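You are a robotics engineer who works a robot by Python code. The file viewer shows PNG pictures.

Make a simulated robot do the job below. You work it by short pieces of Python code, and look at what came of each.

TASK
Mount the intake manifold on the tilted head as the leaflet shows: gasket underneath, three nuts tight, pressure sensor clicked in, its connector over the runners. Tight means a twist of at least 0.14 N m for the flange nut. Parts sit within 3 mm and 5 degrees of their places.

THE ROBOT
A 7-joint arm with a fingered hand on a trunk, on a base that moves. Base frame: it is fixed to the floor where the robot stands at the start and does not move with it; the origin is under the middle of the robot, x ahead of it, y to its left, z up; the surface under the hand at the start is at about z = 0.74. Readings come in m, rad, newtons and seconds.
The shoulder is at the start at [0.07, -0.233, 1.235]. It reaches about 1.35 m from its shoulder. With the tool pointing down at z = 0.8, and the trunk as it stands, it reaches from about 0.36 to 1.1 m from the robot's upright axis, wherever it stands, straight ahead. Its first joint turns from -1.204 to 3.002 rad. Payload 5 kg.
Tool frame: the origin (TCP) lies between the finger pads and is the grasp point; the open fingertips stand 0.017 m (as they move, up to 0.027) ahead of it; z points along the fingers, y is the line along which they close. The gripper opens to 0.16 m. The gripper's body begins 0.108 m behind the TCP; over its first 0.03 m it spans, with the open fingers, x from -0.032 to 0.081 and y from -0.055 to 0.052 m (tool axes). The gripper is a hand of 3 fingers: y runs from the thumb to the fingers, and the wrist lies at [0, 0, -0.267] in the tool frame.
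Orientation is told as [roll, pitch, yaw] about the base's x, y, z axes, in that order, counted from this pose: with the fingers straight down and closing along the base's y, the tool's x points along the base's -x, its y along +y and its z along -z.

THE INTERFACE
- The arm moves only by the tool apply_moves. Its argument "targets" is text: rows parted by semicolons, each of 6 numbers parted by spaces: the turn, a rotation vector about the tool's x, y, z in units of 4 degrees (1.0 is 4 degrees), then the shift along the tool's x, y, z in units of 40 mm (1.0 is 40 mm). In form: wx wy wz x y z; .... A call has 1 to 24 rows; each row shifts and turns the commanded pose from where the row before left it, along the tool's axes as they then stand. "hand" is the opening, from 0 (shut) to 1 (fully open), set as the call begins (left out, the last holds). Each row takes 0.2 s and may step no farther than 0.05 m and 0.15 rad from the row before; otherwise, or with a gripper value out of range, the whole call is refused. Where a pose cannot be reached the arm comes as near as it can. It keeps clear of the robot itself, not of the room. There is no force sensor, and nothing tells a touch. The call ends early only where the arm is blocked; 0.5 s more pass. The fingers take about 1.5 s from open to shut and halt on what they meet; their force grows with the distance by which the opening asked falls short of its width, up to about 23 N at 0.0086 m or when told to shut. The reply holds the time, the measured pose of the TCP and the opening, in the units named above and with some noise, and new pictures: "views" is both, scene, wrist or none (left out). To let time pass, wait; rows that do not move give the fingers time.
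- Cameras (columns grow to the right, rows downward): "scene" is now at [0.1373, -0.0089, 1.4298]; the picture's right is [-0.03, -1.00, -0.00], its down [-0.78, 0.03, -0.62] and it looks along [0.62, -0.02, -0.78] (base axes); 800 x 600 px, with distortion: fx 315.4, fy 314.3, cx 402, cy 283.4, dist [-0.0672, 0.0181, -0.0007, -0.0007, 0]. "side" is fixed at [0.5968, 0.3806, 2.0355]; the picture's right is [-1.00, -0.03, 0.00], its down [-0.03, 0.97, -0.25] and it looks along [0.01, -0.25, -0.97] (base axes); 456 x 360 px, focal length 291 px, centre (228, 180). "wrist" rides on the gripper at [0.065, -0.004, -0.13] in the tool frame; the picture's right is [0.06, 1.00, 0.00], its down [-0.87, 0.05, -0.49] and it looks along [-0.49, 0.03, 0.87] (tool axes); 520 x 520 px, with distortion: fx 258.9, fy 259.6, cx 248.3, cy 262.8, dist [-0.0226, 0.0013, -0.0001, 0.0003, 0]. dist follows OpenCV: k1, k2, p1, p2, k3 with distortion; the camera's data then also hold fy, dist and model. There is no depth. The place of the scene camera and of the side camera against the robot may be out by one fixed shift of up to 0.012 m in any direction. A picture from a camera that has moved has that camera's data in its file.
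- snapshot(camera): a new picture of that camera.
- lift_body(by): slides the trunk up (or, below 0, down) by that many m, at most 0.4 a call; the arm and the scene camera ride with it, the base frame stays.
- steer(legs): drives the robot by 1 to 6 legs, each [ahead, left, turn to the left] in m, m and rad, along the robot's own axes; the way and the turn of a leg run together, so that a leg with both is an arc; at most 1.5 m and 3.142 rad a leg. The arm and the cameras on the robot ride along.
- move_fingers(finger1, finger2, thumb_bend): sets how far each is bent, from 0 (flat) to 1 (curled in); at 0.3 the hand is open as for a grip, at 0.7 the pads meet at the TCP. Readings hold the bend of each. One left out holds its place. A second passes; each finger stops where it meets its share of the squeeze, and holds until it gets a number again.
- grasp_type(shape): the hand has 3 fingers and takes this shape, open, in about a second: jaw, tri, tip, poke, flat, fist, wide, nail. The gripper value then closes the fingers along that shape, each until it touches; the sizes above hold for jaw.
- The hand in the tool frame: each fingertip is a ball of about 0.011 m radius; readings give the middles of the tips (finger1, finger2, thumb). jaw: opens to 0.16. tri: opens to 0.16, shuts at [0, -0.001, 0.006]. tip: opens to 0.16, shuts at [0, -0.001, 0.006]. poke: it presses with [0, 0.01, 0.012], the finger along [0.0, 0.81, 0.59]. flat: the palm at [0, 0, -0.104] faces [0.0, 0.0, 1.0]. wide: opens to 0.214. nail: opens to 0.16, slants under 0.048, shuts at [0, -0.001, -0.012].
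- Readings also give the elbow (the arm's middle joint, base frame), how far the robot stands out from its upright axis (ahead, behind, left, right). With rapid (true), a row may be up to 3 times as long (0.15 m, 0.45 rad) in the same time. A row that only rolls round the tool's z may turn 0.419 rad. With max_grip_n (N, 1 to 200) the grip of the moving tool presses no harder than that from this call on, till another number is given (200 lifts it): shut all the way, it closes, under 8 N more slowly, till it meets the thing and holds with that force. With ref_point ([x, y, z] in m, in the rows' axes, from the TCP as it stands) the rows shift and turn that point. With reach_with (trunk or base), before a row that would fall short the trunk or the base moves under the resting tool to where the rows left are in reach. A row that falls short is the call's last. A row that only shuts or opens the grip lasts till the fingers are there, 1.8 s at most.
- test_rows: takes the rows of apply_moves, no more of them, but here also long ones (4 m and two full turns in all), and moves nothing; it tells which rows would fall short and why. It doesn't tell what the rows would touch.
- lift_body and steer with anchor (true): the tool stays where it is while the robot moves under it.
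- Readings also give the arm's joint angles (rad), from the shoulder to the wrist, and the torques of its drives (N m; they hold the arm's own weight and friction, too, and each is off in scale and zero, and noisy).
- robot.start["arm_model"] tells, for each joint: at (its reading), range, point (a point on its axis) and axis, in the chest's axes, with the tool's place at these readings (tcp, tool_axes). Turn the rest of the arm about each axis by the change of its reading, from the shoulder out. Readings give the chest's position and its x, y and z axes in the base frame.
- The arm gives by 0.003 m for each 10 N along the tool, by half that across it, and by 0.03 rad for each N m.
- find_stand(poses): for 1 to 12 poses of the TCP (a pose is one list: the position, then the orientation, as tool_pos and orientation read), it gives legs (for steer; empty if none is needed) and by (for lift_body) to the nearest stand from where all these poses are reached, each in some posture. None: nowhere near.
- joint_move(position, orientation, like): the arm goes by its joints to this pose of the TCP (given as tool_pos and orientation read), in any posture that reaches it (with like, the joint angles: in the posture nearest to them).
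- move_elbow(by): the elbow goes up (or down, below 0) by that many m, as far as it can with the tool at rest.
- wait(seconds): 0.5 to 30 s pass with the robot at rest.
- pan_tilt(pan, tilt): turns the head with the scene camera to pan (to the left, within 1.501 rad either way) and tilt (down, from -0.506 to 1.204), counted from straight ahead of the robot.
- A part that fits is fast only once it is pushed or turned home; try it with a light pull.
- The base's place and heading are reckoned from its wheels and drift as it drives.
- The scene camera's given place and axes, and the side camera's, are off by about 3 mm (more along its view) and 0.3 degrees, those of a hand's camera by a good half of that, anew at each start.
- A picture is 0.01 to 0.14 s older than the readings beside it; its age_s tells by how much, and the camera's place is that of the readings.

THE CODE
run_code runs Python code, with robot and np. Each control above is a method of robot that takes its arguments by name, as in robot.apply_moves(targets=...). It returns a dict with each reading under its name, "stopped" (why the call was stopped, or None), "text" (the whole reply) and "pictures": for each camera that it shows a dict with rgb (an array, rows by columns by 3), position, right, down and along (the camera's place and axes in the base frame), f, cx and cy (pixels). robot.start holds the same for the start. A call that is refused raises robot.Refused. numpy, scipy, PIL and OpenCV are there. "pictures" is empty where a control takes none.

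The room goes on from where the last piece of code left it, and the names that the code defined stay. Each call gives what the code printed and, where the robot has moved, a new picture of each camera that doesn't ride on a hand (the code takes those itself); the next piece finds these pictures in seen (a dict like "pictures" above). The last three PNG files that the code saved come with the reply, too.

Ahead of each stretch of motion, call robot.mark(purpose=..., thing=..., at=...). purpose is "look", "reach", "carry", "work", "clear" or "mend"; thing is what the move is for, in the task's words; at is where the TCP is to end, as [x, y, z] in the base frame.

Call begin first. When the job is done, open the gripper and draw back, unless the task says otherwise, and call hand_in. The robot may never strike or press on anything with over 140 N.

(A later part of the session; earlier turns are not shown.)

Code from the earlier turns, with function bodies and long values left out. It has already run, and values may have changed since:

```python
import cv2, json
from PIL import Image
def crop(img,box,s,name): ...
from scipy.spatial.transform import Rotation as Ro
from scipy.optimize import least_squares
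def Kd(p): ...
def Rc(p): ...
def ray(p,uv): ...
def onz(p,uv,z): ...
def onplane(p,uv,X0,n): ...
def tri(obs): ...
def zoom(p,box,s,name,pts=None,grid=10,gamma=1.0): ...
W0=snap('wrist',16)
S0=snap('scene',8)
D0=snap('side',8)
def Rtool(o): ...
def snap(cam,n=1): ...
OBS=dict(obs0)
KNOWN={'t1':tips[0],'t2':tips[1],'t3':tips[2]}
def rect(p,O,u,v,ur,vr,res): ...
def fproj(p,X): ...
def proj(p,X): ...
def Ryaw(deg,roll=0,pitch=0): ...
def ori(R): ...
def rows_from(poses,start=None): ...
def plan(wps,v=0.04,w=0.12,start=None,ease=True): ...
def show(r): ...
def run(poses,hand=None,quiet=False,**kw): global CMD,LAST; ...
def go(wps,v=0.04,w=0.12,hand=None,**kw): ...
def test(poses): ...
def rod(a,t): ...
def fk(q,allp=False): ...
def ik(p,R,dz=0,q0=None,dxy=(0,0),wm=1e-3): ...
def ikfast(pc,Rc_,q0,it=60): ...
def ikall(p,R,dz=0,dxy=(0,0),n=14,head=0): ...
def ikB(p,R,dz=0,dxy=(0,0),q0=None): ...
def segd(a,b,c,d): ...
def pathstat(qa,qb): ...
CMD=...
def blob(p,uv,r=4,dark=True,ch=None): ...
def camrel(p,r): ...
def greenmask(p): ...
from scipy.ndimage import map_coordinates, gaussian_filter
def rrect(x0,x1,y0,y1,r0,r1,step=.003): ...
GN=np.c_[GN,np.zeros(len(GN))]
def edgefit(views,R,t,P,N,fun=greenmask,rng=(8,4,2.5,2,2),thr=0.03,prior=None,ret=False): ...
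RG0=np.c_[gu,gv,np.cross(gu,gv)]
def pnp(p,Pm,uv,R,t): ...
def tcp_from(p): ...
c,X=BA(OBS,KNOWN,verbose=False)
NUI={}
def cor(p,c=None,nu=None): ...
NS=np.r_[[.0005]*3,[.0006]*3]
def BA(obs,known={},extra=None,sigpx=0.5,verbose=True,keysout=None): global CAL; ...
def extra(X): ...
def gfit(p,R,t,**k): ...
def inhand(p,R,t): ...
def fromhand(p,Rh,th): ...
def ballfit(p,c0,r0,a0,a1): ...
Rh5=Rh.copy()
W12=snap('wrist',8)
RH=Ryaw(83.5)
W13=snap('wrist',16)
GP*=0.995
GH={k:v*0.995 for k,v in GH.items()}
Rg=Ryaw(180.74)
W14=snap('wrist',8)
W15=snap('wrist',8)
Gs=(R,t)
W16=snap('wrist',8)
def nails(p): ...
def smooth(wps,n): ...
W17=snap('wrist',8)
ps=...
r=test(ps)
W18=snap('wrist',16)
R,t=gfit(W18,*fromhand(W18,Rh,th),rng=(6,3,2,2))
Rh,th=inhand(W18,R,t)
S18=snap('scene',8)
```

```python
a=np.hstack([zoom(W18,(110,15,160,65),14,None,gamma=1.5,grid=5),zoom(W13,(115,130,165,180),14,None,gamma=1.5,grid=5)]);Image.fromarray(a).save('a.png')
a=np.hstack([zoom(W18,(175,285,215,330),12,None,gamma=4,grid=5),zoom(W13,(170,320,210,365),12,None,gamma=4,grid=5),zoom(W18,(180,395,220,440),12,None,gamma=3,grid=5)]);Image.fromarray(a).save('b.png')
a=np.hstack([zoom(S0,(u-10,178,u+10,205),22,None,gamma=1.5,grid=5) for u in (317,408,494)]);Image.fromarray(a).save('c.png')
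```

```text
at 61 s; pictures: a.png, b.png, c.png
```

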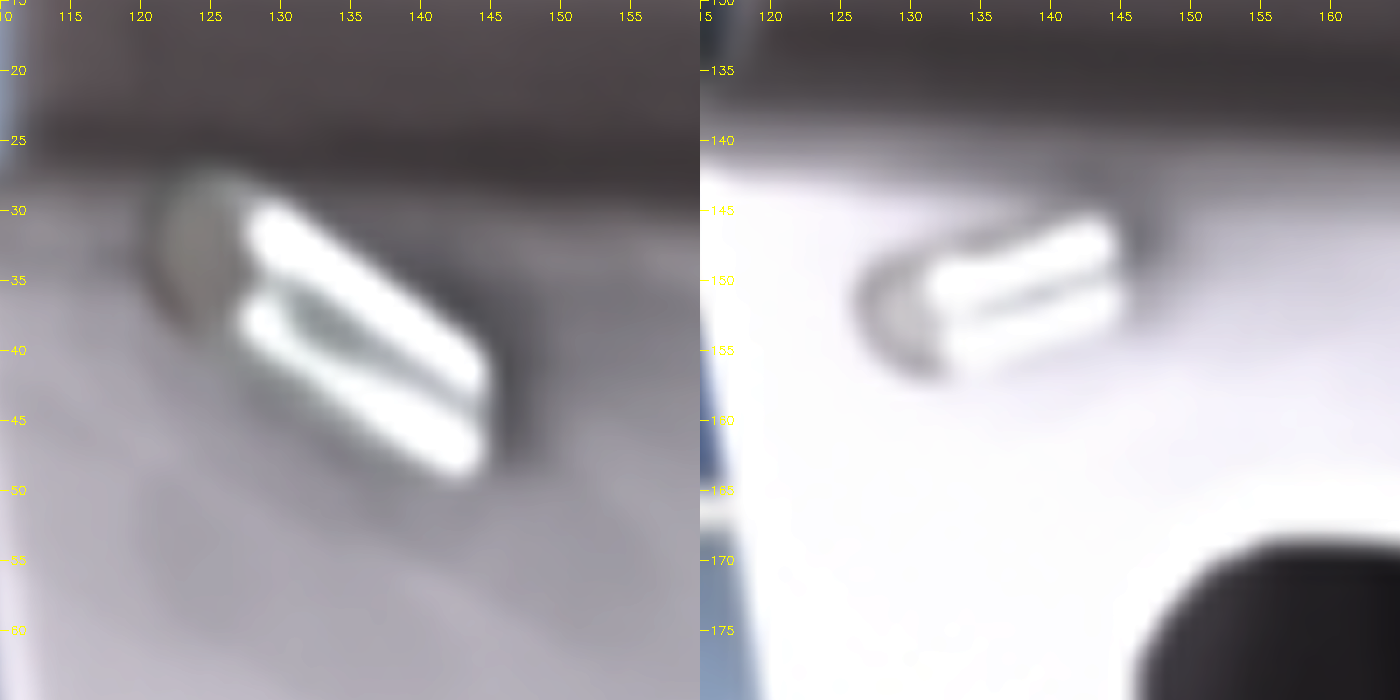

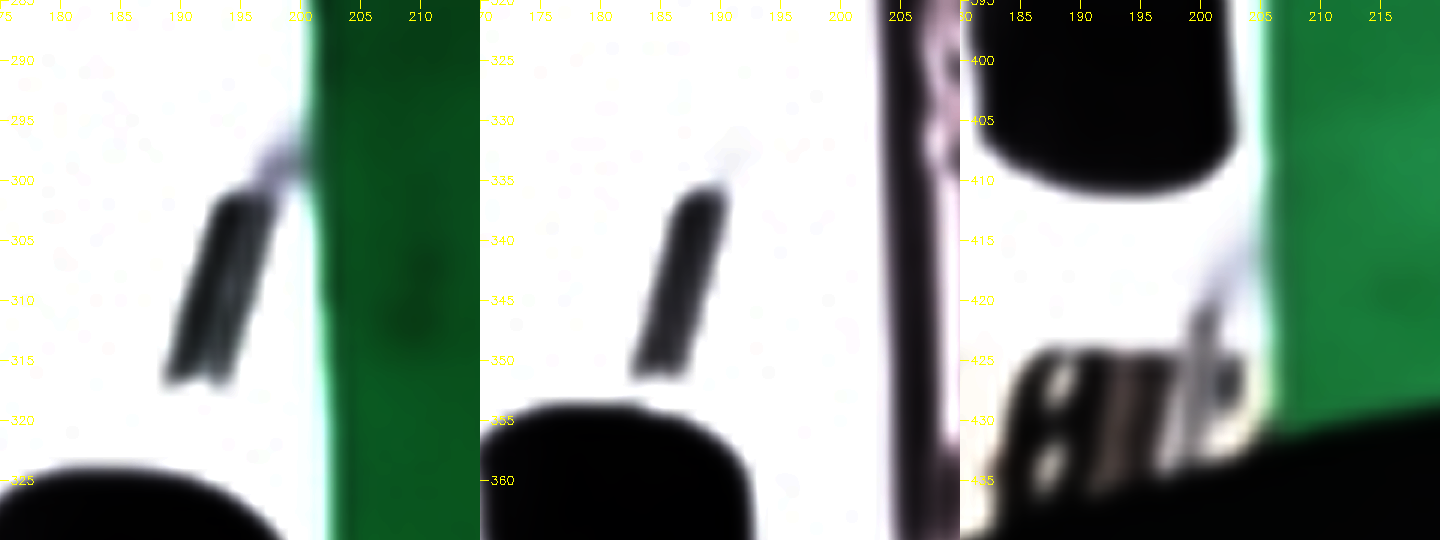

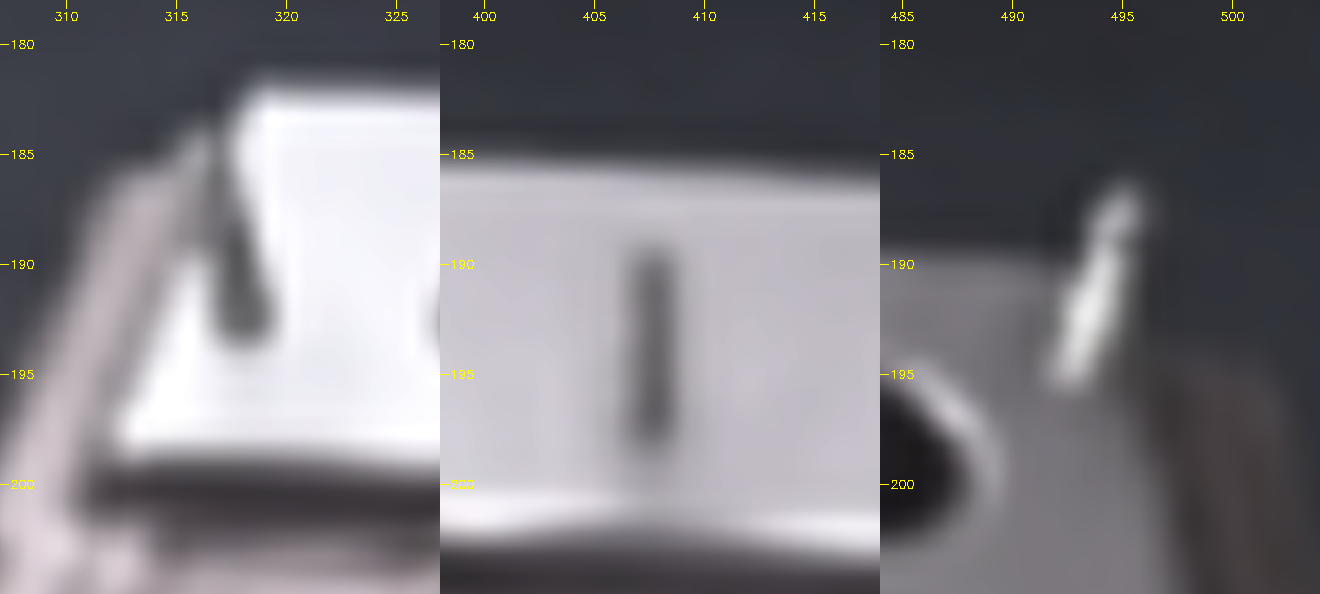

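```python
OBS['sR']=[(S0,(495,187.4),.5),(D0,(199.1,91.8),.7),(W18,(124.7,33.3),.5),(W13,(130.0,152.4),.5)]
OBS['sRb']=[(S0,(492.7,194.6),.5),(W18,(140.3,43.6),.7),(W13,(141.3,149.0),.7),(W0,(303.6,272),1)]
OBS['sM']=[(S0,(407.7,188.5),.4),(D0,(197,139.2),1),(W18,(190.8,318.6),.5),(W13,(184.4,352.8),.5)]
OBS['sMb']=[(S0,(407.6,198.0),.4),(W18,(195.2,302.8),.5),(W13,(188.3,337.5),.5)]
OBS['sL']=[(S0,(316.2,184.7),.5),(D0,(187.5,191.5),1)]
OBS['sLb']=[(S0,(318.1,193.0),.3),(W18,(200.4,421.0),.5)]
OBS['screwNR'].append((W13,blob(W13,(279,99),2,1),.4));OBS['screwFR'].append((W13,blob(W13,(137,90),2,1),.4))
hu=np.array([-0.1150,-0.9934,0]);hv=np.array([-0.9934,0.1150,0])
def portc(p,C):
    q=cor(p);res=.0002;im=rect(q,C,hu,hv,(-.034,.034),(-.021,.021),res).astype(float).mean(2)
    ring=np.median(np.r_[im[3,100:240],im[-4,100:240],im[60:150,3],im[60:150,-4]]);mid=np.median(im[70:140,90:250])
    m=(im<(ring+mid)/2).astype(np.uint8);n,lab=cv2.connectedComponents(m);m=lab==lab[105,170]
    ys,xs=np.nonzero(m);c=C+hu*(-.034+xs.mean()*res)+hv*(-.021+ys.mean()*res)
    return proj(q,c),(np.ptp(xs)*res,np.ptp(ys)*res),im
vis=[]
for k,views in (('P1',(S0,D0,W13,W18)),('P2',(S0,D0,W13,W18)),('P3',(S0,D0)),('P4',(S0,D0,W0,W13,W18))):
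    o=[]
    for p in views:
        uv,sz,im=portc(p,X[k]);o.append((p,uv,.3));print(k,uv,np.round(sz,4));vis.append(im)
    OBS[k]=o
vis+=[vis[0]*0]*(16-len(vis))
Image.fromarray(np.vstack([np.hstack(vis[i*4:i*4+4]) for i in range(4)]).astype(np.uint8)).save('a.png')
for k in ('sLb','sMb'): X[k]=X[k[:2]]-[0,0,.026]
extra0=extra
def extra(X):
    zf=X['P4'][2];d=lambda a,b:np.linalg.norm((X[a]-X[b])[:2]);e=(X['P4']-X['P1'])[:2];e=e/np.linalg.norm(e);n=np.array([-e[1],e[0]])
    return np.r_[extra0(X),[(X[k][2]-zf)/.0003 for k in('P1','P2','P3','sLb','sMb','sRb')],[(X[k][2]-zf)/.001 for k in('fFL','fNL','fFR','fNR')],
      np.concatenate([(X[k]-X[k+'b'])[:2]/.0002 for k in('sL','sM','sR')]),(X['sL'][2]-X['sR'][2])/.0002,(X['sM'][2]-X['sR'][2])/.0002,
      (X['P1']-2*X['P2']+X['P3'])[:2]/.0003,(X['P2']-2*X['P3']+X['P4'])[:2]/.0003,
      (d('sL','sR')-d('gN','gF'))/.0003,(d('sL','sM')-d('gN','gM'))/.0003,(d('sM','sR')-d('gM','gF'))/.0003,
      (d('sL','sR')-d('mL','mR'))/.0003,(d('sL','sM')-d('mL','mM'))/.0003,(d('sM','sR')-d('mM','mR'))/.0003]
NS[:3]=.0007
BA(OBS,KNOWN,extra,verbose=False,keysout=['gM','gN','gF','mL','mM','mR','P1','P2','P3','P4','sL','sM','sR','sLb','sMb','sRb','spot'])
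print(NUI[id(W18)],NUI[id(W13)])
def pat(a,m,b):
    e=(b-a)[:2];L=np.linalg.norm(e);e/=L;v=(m-a)[:2];return np.round([L,v@e,v@[e[1],-e[0]],np.degrees(np.arctan2(e[1],e[0]))],4)
print(pat(X['sL'],X['sM'],X['sR']),pat(X['gN'],X['gM'],X['gF']),pat(X['mL'],X['mM'],X['mR']),pat(*[GH[k]*[1,-1,1] for k in 'LMR']))
```

```text
P1 [337.947  191.8059] [0.0482 0.0276]
P1 [187.0763 180.4315] [0.0464 0.027 ]
P1 [186.9283 415.7041] [0.0452 0.0266]
P1 [191.8858 400.3489] [0.0458 0.0266]
P2 [383.9713 193.7621] [0.0484 0.0284]
P2 [192.2064 153.3549] [0.0466 0.0272]
P2 [181.7837 367.0142] [0.0464 0.0266]
P2 [186.8356 340.8473] [0.0468 0.0266]
P3 [430.6198 195.9973] [0.0488 0.0282]
P3 [197.0091 127.5803] [0.0474 0.0276]
P4 [476.8602 198.4623] [0.048 0.028]
P4 [201.5972 103.3726] [0.0462 0.0264]
P4 [332.229  267.1248] [0.0466 0.026 ]
P4 [164.9432 198.7249] [0.0482 0.0272]
P4 [169.0075 115.8087] [0.0476 0.0272]
cal [ 0.0028 -0.0067 -0.0065  0.0008  0.0004  0.0028 -0.0043  0.0048 -0.001  -0.0002  0.0002 -0.0014 -0.0029 -0.0019  0.0007] 
wrist [-0.0002  0.001  -0.0002 -0.0011 -0.0042  0.0019] sd [0.0007 0.0008 0.0011 0.0013 0.0017 0.0019]
P1 [0.7622 0.1087 0.9805] [1.1 1.2 1.3] [ 0.4 -0.1  0.1 -0.4 -0.1 -0.1  0.1  0.1]
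P2 [0.7502 0.0027 0.9803] [0.9 0.9 1.3] [ 0.   0.  -0.  -0.1 -0.   0.1  0.1  0.3]
P3 [ 0.7382 -0.1031  0.9806] [0.7 0.7 1.3] [-0.3 -0.1 -0.1  0.2]
P4 [ 0.7261 -0.2086  0.9806] [0.6 0.5 1.3] [ 0.2 -0.1 -0.1  0.1  0.   0.   0.1 -0.1 -0.   0.1]
sL [0.7584 0.1551 1.0036] [1.3 1.2 1.3] [-0.1  0.1 -1.  -0.5]
sM [ 0.7328 -0.0494  1.0036] [0.8 0.8 1.3] [-0.6  0.7 -0.1 -0.9 -0.2 -0.1 -0.1  0. ]
sR [ 0.7361 -0.2481  1.0036] [0.6 0.5 1.3] [ 0.4 -0.3 -0.1 -0.4 -0.2  0.2 -0.   0. ]
sRb [ 0.7362 -0.2481  0.9807] [0.7 0.5 1.3] [ 0.4  0.9  0.3 -0.1 -0.   0.1  0.3 -0.2]
gF [ 0.7631 -0.3855  0.7563] [0.7 1.  1.5] [-0.1  0.3 -0.1  0. ]
gM [ 0.5643 -0.389   0.7562] [0.5 0.5 1.4] [-0.   0.2 -0.1  0.2 -0.2 -0.1 -0.   0.1 -0.  -0.1]
gN [ 0.3599 -0.3638  0.7561] [0.9 0.8 1.4] [-0.2 -0.3 -0.2  0.2  0.1 -0.   0.   0.3]
mL [0.5321 0.3637 0.7517] [1.9 1.8 1.9] [-0.1 -0.1  0.1  0.1]
mM [0.4844 0.1632 0.7517] [1.6 1.4 1.9] [-0.1 -0.1  0.1  0.1]
mR [ 0.4665 -0.0348  0.7518] [1.  1.1 1.9] [-0.   0.1 -0.3 -0.2 -0.1 -0.1]
spot [ 0.6188 -0.4354  0.7399] [0.5 0.6 1.6] [ 0.1 -0.1 -0.1 -0.  -0.  -0.   0.   0.1 -0.1 -0. ]
sMb [ 0.7328 -0.0493  0.9807] [0.8 0.9 1.3] [-0.6 -0.3  0.1 -0.7  0.1 -0.1]
sLb [0.7584 0.1551 0.9807] [1.3 1.2 1.3] [-0.   0.2 -0.2 -0.4]
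[-0.0011  0.0004  0.0005  0.0001  0.0001  0.0001] [ 0.0003  0.0003 -0.0004  0.      0.0001 -0.0002]
[  0.4039   0.2056   0.0143 -93.1671] [ 0.4039  0.2055  0.0142 -3.0897] [  0.4038   0.2056   0.0145 -99.3419] [0.4044 0.2062 0.0144 3.3292]
at 61 s; pictures: a.png
```

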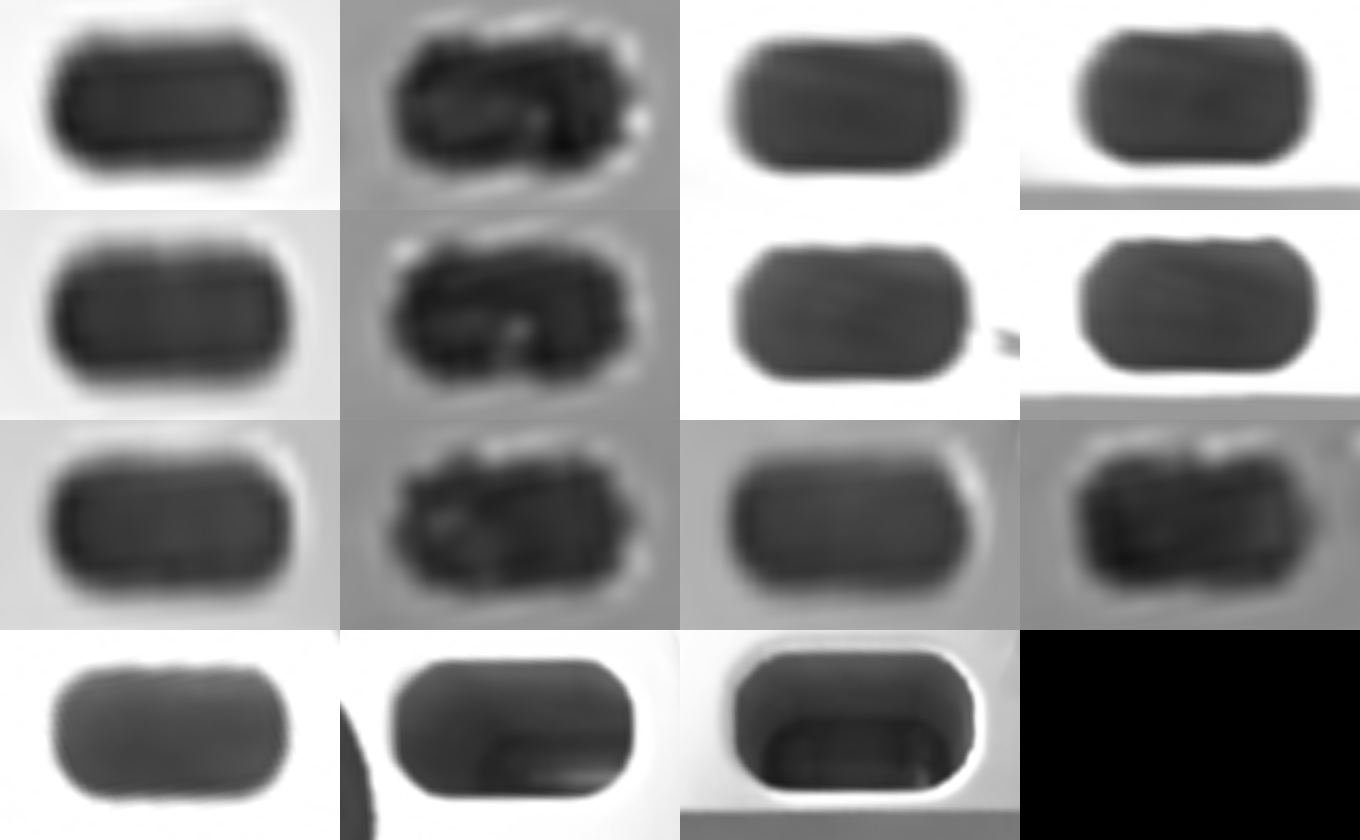

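```python
# head frame: origin on the face, on the gasket's centre line at the middle stud
def kabsch2(A,B):
    a=A-A.mean(0);b=B-B.mean(0);return np.arctan2((a[:,0]*b[:,1]-a[:,1]*b[:,0]).sum(),(a*b).sum())
A=np.array([(GH[k]*[1,-1,1])[:2] for k in 'LMR']);B=np.array([X['s'+k][:2] for k in 'LMR'])
ha=kabsch2(A,B);hu=np.array([np.cos(ha),np.sin(ha),0]);hv=np.array([np.sin(ha),-np.cos(ha),0]);RHd=np.c_[hu,hv,np.cross(hu,hv)]
HO=np.r_[B.mean(0),0.9806]-RHd@np.mean([GH[k] for k in 'LMR'],0);print(np.degrees(ha),HO,[(HO+RHd@GH[k]-X['s'+k+'b']).round(4) for k in 'LMR'])
def lumfit(views,R,t,P,N,rng=(2.5,2,1.5),prior=None,vis=None,minc=18):
    R=R.copy();t=np.array(t,float);R0,t0=R.copy(),t.copy()
    for rg in rng:
        dat=[]
        for p in views:
            im=p['rgb'].astype(float)
            uv=fproj(p,P@R.T+t);T=np.cross(N,[0,0,1.]);tv=fproj(p,(P+1e-4*T)@R.T+t)-uv;nv=fproj(p,(P+1e-4*N)@R.T+t)-uv
            n=np.c_[tv[:,1],-tv[:,0]];n/=np.linalg.norm(n,axis=1)[:,None];n*=np.sign((n*nv).sum(1))[:,None]
            s=np.arange(-rg-1,rg+1.01,.25);Q=uv[:,None]+s[None,:,None]*n[:,None]
            pr=np.stack([map_coordinates(im[...,c],[Q[...,1],Q[...,0]],order=3,mode='nearest') for c in range(3)],-1)
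            L=gaussian_filter(pr@[.3,.59,.11],(0,2));d=np.gradient(L,.25,axis=1);d*=np.sign(L[:,-1]-L[:,0])[:,None]
            i=d[:,4:-4].argmax(1)+4;j=np.arange(len(i));a,b,c=d[j,i-1],d[j,i],d[j,i+1]
            off=s[i]+.25*np.clip(.5*(a-c)/(a-2*b+c-1e-12),-1,1)
            ok=(np.abs(L[:,-1]-L[:,0])>minc)&(i>4)&(i<len(s)-5)&(uv>4).all(1)&(uv[:,0]<im.shape[1]-4)&(uv[:,1]<im.shape[0]-4)
            if vis is not None: ok&=vis(pr)
            dat.append((p,P[ok],(uv+off[:,None]*n)[ok],n[ok]))
        def f(x):
            R2=Ro.from_rotvec(x[:3]).as_matrix()@R
            r=[((fproj(p,Pp@R2.T+t+x[3:])-m)*n).sum(1) for p,Pp,m,n in dat]
            if prior is not None: r.append(np.r_[Ro.from_matrix(R2@R0.T).as_rotvec(),t+x[3:]-t0]/prior*3)
            return np.concatenate(r)
        n_=sum(len(d[1]) for d in dat)
        def rho(z):
            o=np.array([np.log1p(z),1/(1+z),-1/(1+z)**2]);o[0,n_:]=z[n_:];o[1,n_:]=1;o[2,n_:]=0;return o
        r=least_squares(f,np.zeros(6),loss=rho,f_scale=.4,x_scale=[.01]*3+[.001]*3)
        R=Ro.from_rotvec(r.x[:3]).as_matrix()@R;t=t+r.x[3:]
    print('  n',[len(d[1]) for d in dat],'med',np.median(np.abs(r.fun[:n_])).round(3),end=' ')
    return R,t
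isgreen=lambda pr:(pr[:,0,1]-pr[:,0,0]>20)&((pr[:,-1].mean(1)>85)|(pr[:,-1].mean(1)<70))
def rel(R,t): return (RHd.T@(t-HO)*1000).round(2),np.degrees(Ro.from_matrix(RHd.T@R).as_rotvec()).round(2)
R,t=fromhand(W18,Rh,th);R,t=edgefit([cor(W18)],R,t,GP,GN,rng=(3,2));print(rel(R,t))
R,t=lumfit([cor(W18)],R,t,GP,GN,vis=isgreen);print(rel(R,t))
R2,t2=lumfit([cor(S18)],R,t,GP,GN,vis=isgreen,prior=np.r_[.01,.01,1,1,1,.002],minc=10);print(rel(R2,t2))
R3,t3=lumfit([cor(S18),cor(W18)],R,t,GP,GN,vis=isgreen,minc=10);print(rel(R3,t3))
G18=(R,t)
zoom(S18,(345,160,580,215),6,'a.png',pts=fproj(cor(S18),GP@R.T+t))
```

```text
-96.49857459226077 [ 0.7456 -0.0511  0.9806] [array([ 0.    ,  0.0003, -0.0001]), array([-0.0001, -0.0003, -0.0001]), array([-0.0001, -0.0001, -0.0001])]
n [287] med 0.26
(array([105.66,  60.22, -70.87]), array([-1.18, -0.06,  0.04]))
  n [243] med 0.153 (array([106.29,  60.15, -71.94]), array([-1.14,  0.14,  0.04]))
  n [152] med 0.299 (array([107.  ,  62.04, -72.04]), array([-1.08,  0.1 ,  0.69]))
  n [154, 251] med 0.223 (array([106.97,  60.3 , -72.02]), array([0.69, 0.  , 0.06]))
at 61 s; pictures: a.png
```

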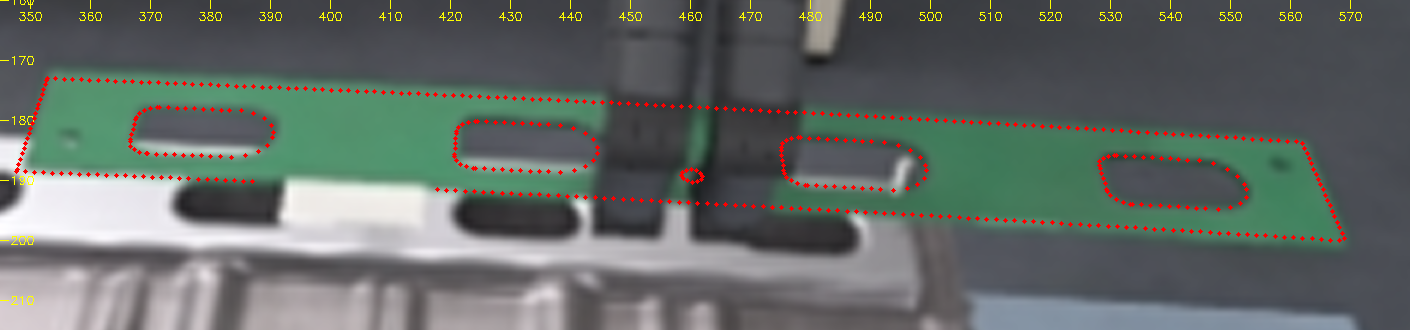

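```python
def shift_h(d,yaw=0,about=None):
    # d: mm in head frame (z down); yaw deg about head z(down)
    Rz=Ro.from_rotvec(RHd[:,2]*np.radians(yaw)).as_matrix();return CMD[0]+RHd@np.array(d)/1000,Rz@CMD[1]
Rh,th=inhand(W18,*G18)
p1=shift_h([-106.3,-60.15,43],-0.04);pm=shift_h([-95,-54,22],-0.04)
r=run(smooth([pm,p1],9))
W19=snap('wrist',24);S19=snap('scene',8);D19=snap('side',8)
R,t=lumfit([cor(W19)],*fromhand(W19,Rh,th),GP,GN,rng=(4,2.5,2,1.5),vis=isgreen);print(rel(R,t),inhand(W19,R,t)[1],th);G19=(R,t)
zoom(W19,(170,30,350,440),3,'a.png',grid=20)
a=np.linspace(0,2*np.pi,16)[:,None];circ=np.cos(a)*[1,0,0]+np.sin(a)*[0,1,0]
zoom(W19,(255,212,295,252),24,'b.png',grid=5,pts=fproj(cor(W19),X['sM']+.003*circ),gamma=1.5)
zoom(S19,(300,165,520,215),6.5,'c.png')
```

```text
t 62.9 pos [0.7457, -0.0405, 1.0073] ori [-0.06 -0.11 83.65] w 0.0423 stopped None
  err mm [-1.1  0.7  0.3] deg [ 0.11 -0.07  0.11] q [2.124, 0.36, -2.075, 1.815, -1.162, 0.426, -0.045]
  tips [[0.0147, 0.0321, -0.012], [-0.0156, 0.0334, -0.0122], [0.001, -0.0341, -0.013]] tq [49.33, 0.47, 17.34, -6.42, 0.22, 0.05, 0.16]
  n [209] med 0.203 (array([ -1.36,  -0.34, -28.74]), array([1.09, 0.23, 0.07])) [ 0.009   0.001  -0.0018] [ 0.0091  0.0019 -0.0021]
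at 63 s; pictures: scene, side, a.png, b.png, c.png
```

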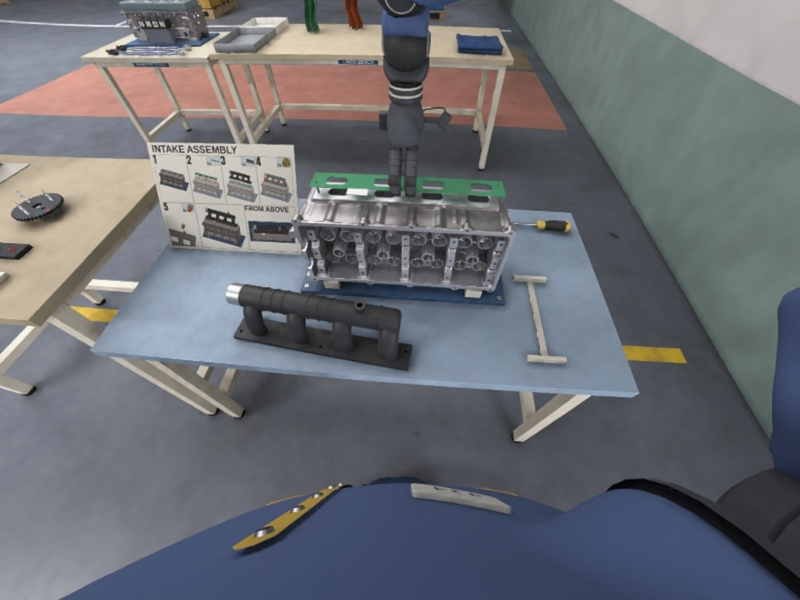

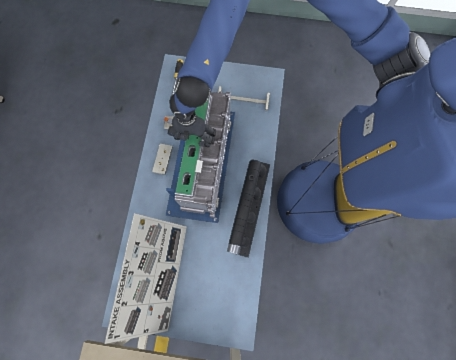

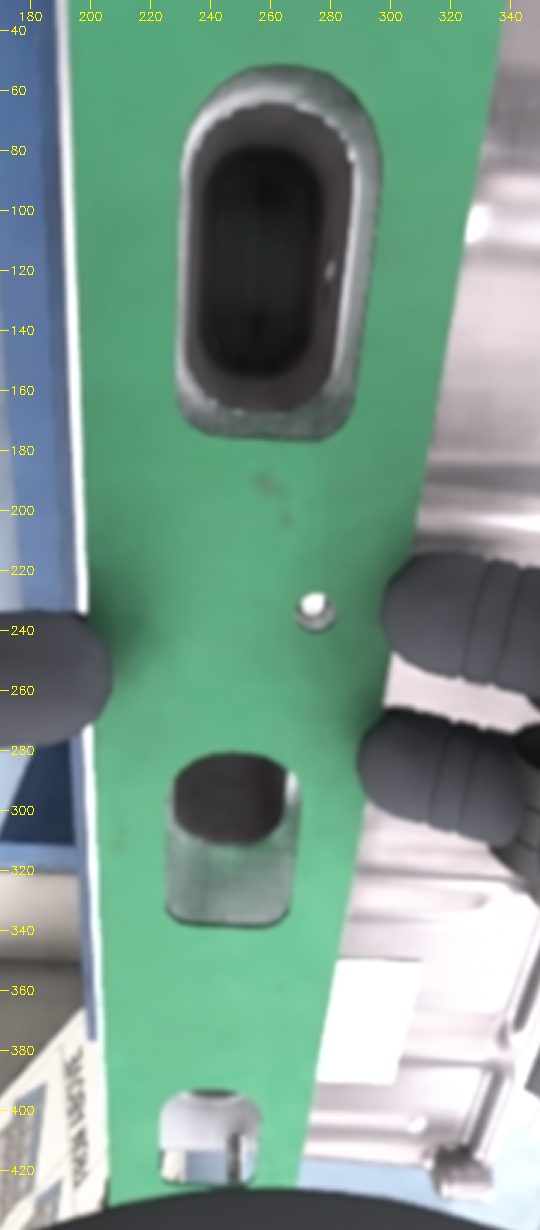

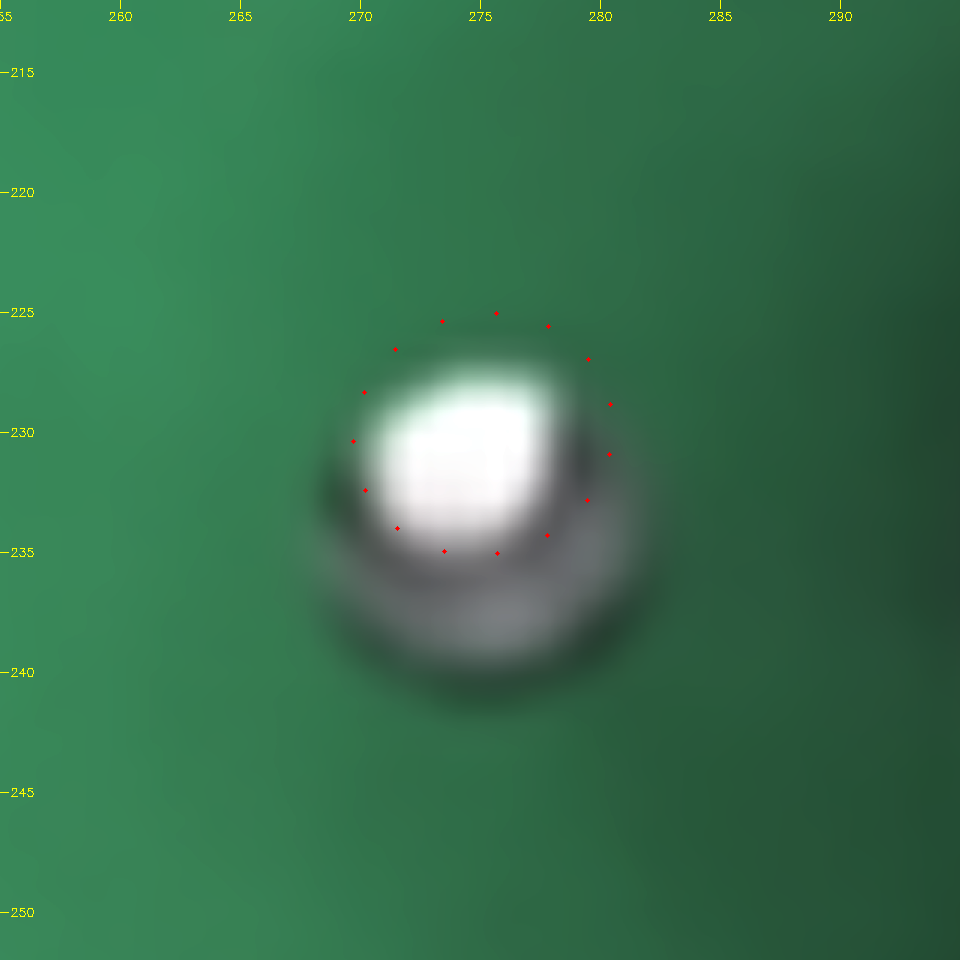

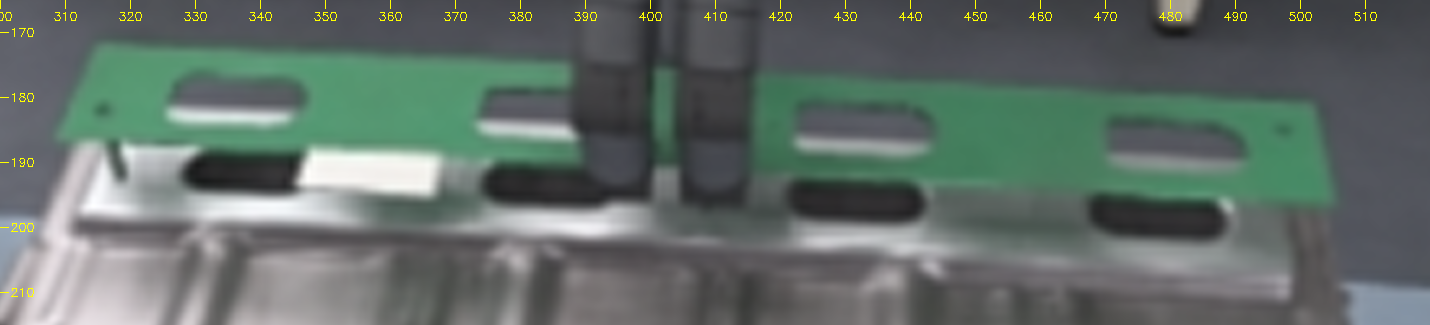

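```python
c19=cor(W19);R,t=G19
hM=t+R@GH['M'];print('hole px',proj(c19,hM))
sm=onz(c19,(274.0,230.8),1.0036);print('stud-hole',RHd.T@(sm-hM)*1000)
hL=t+R@GH['L']
for z in (0.9806,0.99,1.0036): print(proj(c19,np.r_[hL[:2],z]),proj(c19,np.r_[X['sL'][:2],z]))
zoom(W19,(215,385,270,435),18,'a.png',grid=5,pts=fproj(c19,np.array([np.r_[hL[:2],z] for z in np.linspace(.9806,1.0036,6)])))
uv,sz,im=portc(W19,X['P3']);print(uv,sz,RHd.T@(onz(c19,uv,.9806)-X['P3'])*1000)
cS=cor(S19)
for k,uv in (('L',(315.7,181.9)),('R',(497.6,185.0))):
    print(k,uv,proj(cS,t+R@GH[k]),proj(cS,X['s'+k]+[0,0,.0057]))
Image.fromarray(np.hstack([zoom(S19,(305,172,330,197),20,None,grid=5),zoom(S19,(485,175,510,200),20,None,grid=5)])).save('b.png')
```

```text
hole px [275.2035 235.9689]
stud-hole [ 0.6881 -0.2674  5.4937]
[248.1584 408.2464] [248.8596 407.2937]
[248.1279 417.3392] [248.8506 416.3888]
[248.0809 431.5089] [248.8369 430.5657]
[259.0619 121.1207] (np.float64(0.0476), np.float64(0.0264)) [-0.2842 -0.9205 -0.0453]
L (315.7, 181.9) [315.3095 182.2792] [315.9069 182.0982]
R (497.6, 185.0) [496.6474 184.1002] [497.0826 184.588 ]
at 63 s; pictures: a.png, b.png
```

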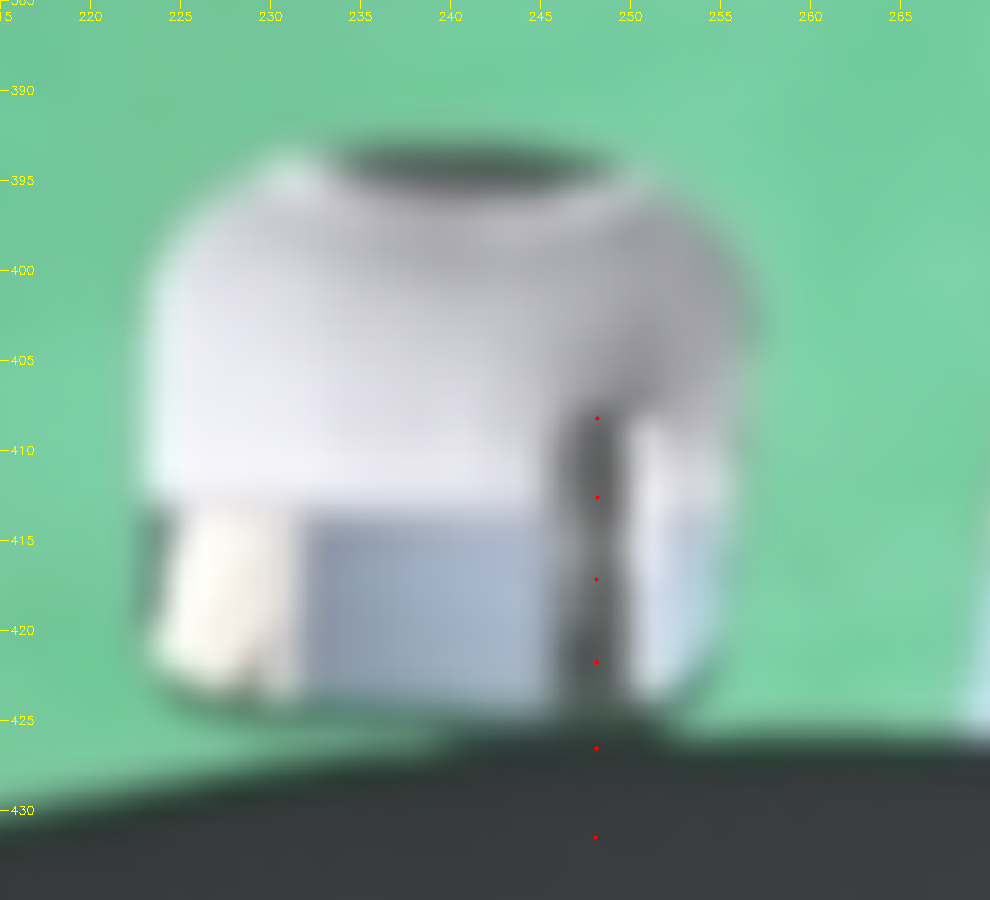

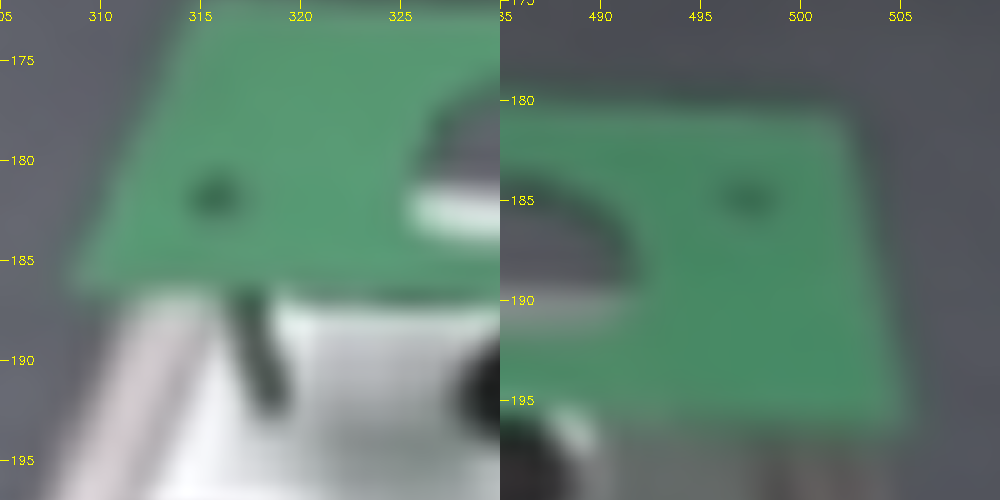

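```python
def faredge(p,us,v0=-0.0345):
    q=cor(p);g=gaussian_filter(p['rgb'].astype(float)@[.3,.59,.11],.5);out=[]
    for u in us:
        vs=np.arange(v0-.003,v0+.002,.00005);uv=fproj(q,HO+u*hu+vs[:,None]*hv)
        if (uv<3).any() or (uv>516).any(): continue
        pr=map_coordinates(g,[uv[:,1],uv[:,0]],order=3);d=np.gradient(pr);i=d.argmax()
        if pr.max()>200 and 3<i<len(vs)-4 and pr[0]>70: out.append((u,vs[i]))
    out=np.array(out);r=least_squares(lambda x:(x[0]+x[1]*out[:,0]-out[:,1])*1000,[v0,0],loss='cauchy',f_scale=.15)
    return out,r.x
for nm,p in (('W13',W13),('W18',W18),('W19',W19)):
    o,x=faredge(p,np.arange(-.2,.2,.004),-0.032);print(nm,len(o),'offset mm %.2f slope deg %.3f'%(x[0]*1000,np.degrees(x[1])),(o[::5]*1000).round(1).tolist())
for p in (W14,W15):
    R,t=lumfit([cor(p)],*Gs,GP,GN,rng=(4,2.5,2,1.5),vis=isgreen);print(t,np.degrees(Ro.from_matrix(R@RG0.T).as_rotvec()))
```

```text
W13 53 offset mm -34.57 slope deg 0.057 [[-200.0, -33.9], [-128.0, -34.7], [-104.0, -34.6], [-84.0, -34.7], [-48.0, -34.7], [-12.0, -34.7], [108.0, -34.1], [128.0, -34.0], [148.0, -34.4], [168.0, -34.3], [188.0, -34.3]]
W18 41 offset mm -34.56 slope deg 0.165 [[-100.0, -34.8], [-52.0, -34.8], [76.0, -34.4], [96.0, -34.5], [116.0, -34.4], [136.0, -34.1], [156.0, -34.0], [176.0, -34.0], [196.0, -33.7]]
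W19 16 offset mm -31.69 slope deg -0.167 [[-200.0, -31.5], [-180.0, -31.1], [-160.0, -31.6], [-88.0, -31.6]]
  n [225] med 0.201 [ 0.5682 -0.4     0.7574] [ 1.8095 -0.6722  6.8944]
  n [201] med 0.238 [ 0.5657 -0.3996  0.7568] [ 0.2812 -0.6234  7.0427]
at 63 s; pictures: none, as the robot has not moved
```

```python
Rh,th=inhand(W19,*G19)
r=run([shift_h(d) for d in ([0.7,-0.1,1.5],[0.7,-0.1,3.5],[0.7,-0.1,5.5],[0.7,-0.1,7.5],[0.7,-0.1,9.5],[0.7,-0.1,11.5])])
W20=snap('wrist',16);S20=snap('scene',8)
R,t=lumfit([cor(W20)],*fromhand(W20,Rh,th),GP,GN,rng=(5,3,2,1.5),vis=isgreen);print(rel(R,t),inhand(W20,R,t)[1],th);G20=(R,t)
zoom(W20,(170,30,350,440),3,'a.png',grid=20)
zoom(S20,(300,165,520,215),6.5,'c.png')
```

```text
t 64.4 pos [0.7459, -0.0417, 0.9961] ori [-0.17 -0.11 83.65] w 0.0423 stopped None
  err mm [-0.9  0.2  0.6] deg [ 0.09 -0.18  0.11] q [2.11, 0.36, -2.079, 1.817, -1.157, 0.41, -0.044]
  tips [[0.0147, 0.0321, -0.012], [-0.0156, 0.0334, -0.0122], [0.001, -0.0341, -0.013]] tq [50.03, 0.56, 16.96, -6.24, 0.1, 0.09, 0.09]
  n [212] med 0.258 (array([  1.19,  -1.07, -16.87]), array([-0.39,  0.41, -0.04])) [ 0.0091  0.0006 -0.0021] [ 0.009   0.001  -0.0018]
at 64 s; pictures: scene, side, a.png, c.png
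```

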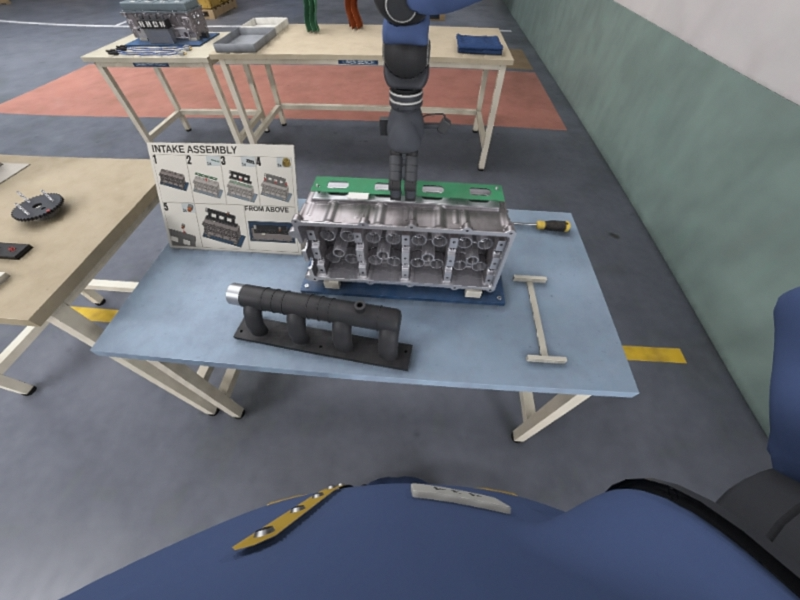

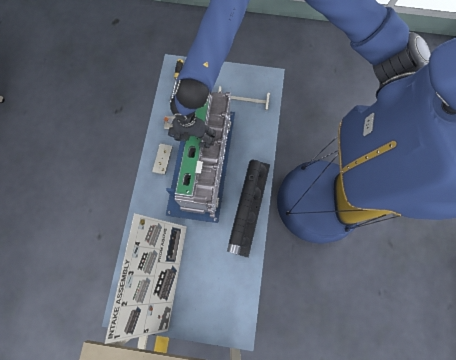

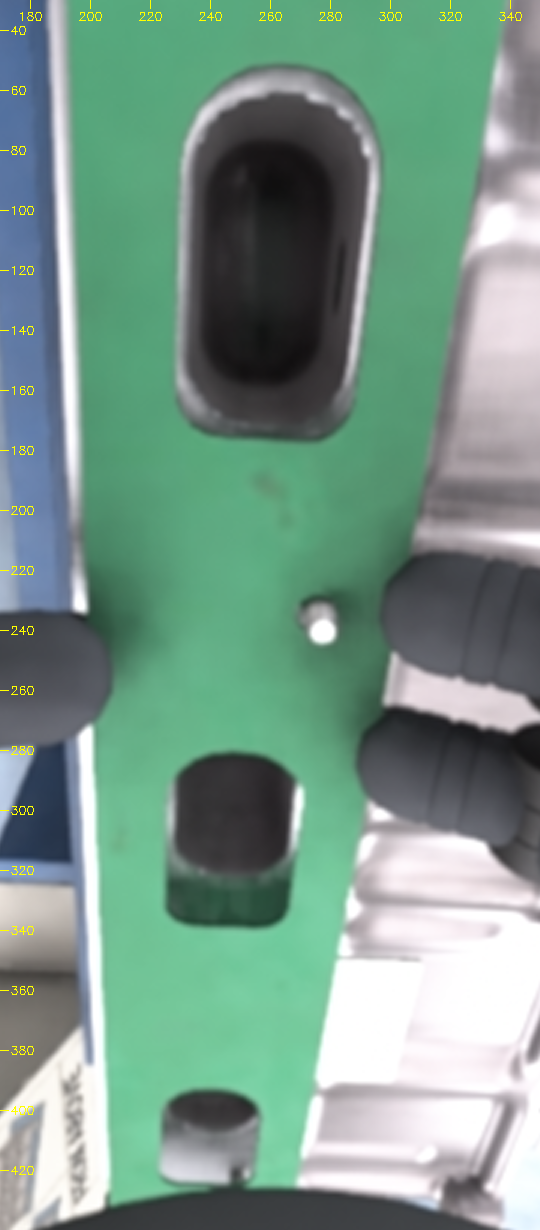

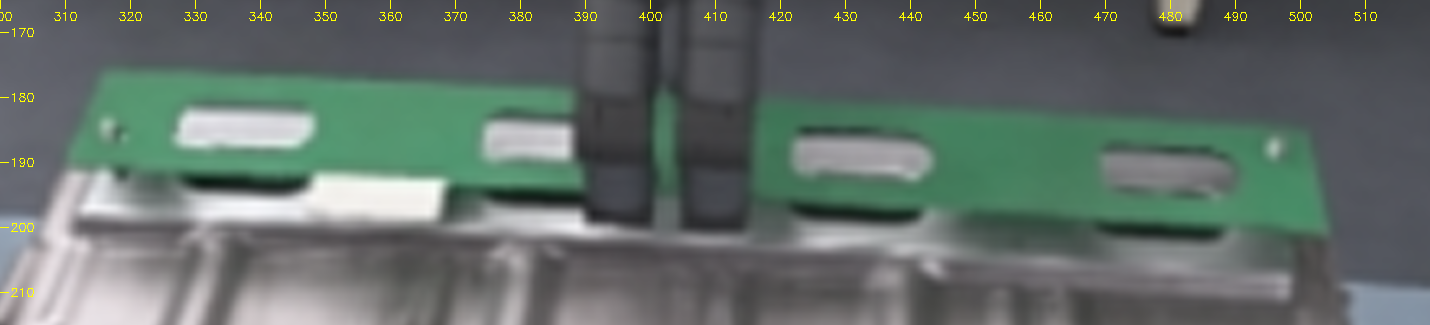

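```python
r=run([shift_h([0,0,d]) for d in (3,6.5,9.5)],quiet=True)
robot.mark(purpose='clear',thing='gasket',at=(CMD[0]+[0,0,.07]).tolist())
r=run([(CMD[0],CMD[1])],hand=0.054/0.16,max_grip_n=12)
r=go([(CMD[0]+[0,0,.012],None),(CMD[0]+[-0.005,0.005,.075],None)],v=0.025)
W21=snap('wrist',16);S21=snap('scene',8)
R,t=lumfit([cor(W21)],RHd,HO+[0,0,.0015],GP,GN,rng=(5,3,2,1.5),vis=isgreen);print(rel(R,t))
zoom(W21,(0,0,520,520),2,'a.png',grid=40)
zoom(S21,(300,165,520,215),6.5,'c.png')
```

```text
t 66.2 pos [0.7467, -0.0409, 0.9865] ori [-0.17 -0.11 83.54] w 0.0522 stopped None
  err mm [-0.1  1.   0.5] deg [ 0.09 -0.18 -0.  ] q [2.1, 0.36, -2.08, 1.82, -1.152, 0.396, -0.04]
  tips [[0.0152, 0.0364, -0.0065], [-0.0148, 0.0371, -0.0066], [0.0004, -0.038, -0.0102]] tq [50.13, 0.4, 17.43, -6.19, 0.21, 0.2, 0.17]
t 67.6 pos [0.7421, -0.0362, 1.0627] ori [-0.17 -0.17 83.54] w 0.0543 stopped None
  err mm [0.3 0.7 1.7] deg [ 0.15 -0.19 -0.  ] q [2.18, 0.36, -2.04, 1.805, -1.208, 0.49, -0.056]
  tips [[0.0152, 0.0364, -0.0065], [-0.0148, 0.0371, -0.0066], [0.0005, -0.039, -0.0077]] tq [47.52, -0.33, 16.29, -7.27, 0.03, 0.25, 0.1]
  n [244] med 0.213 (array([ 0.14,  1.59, -1.17]), array([-1.14,  0.17,  0.04]))
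at 68 s; pictures: scene, side, a.png, c.png
```

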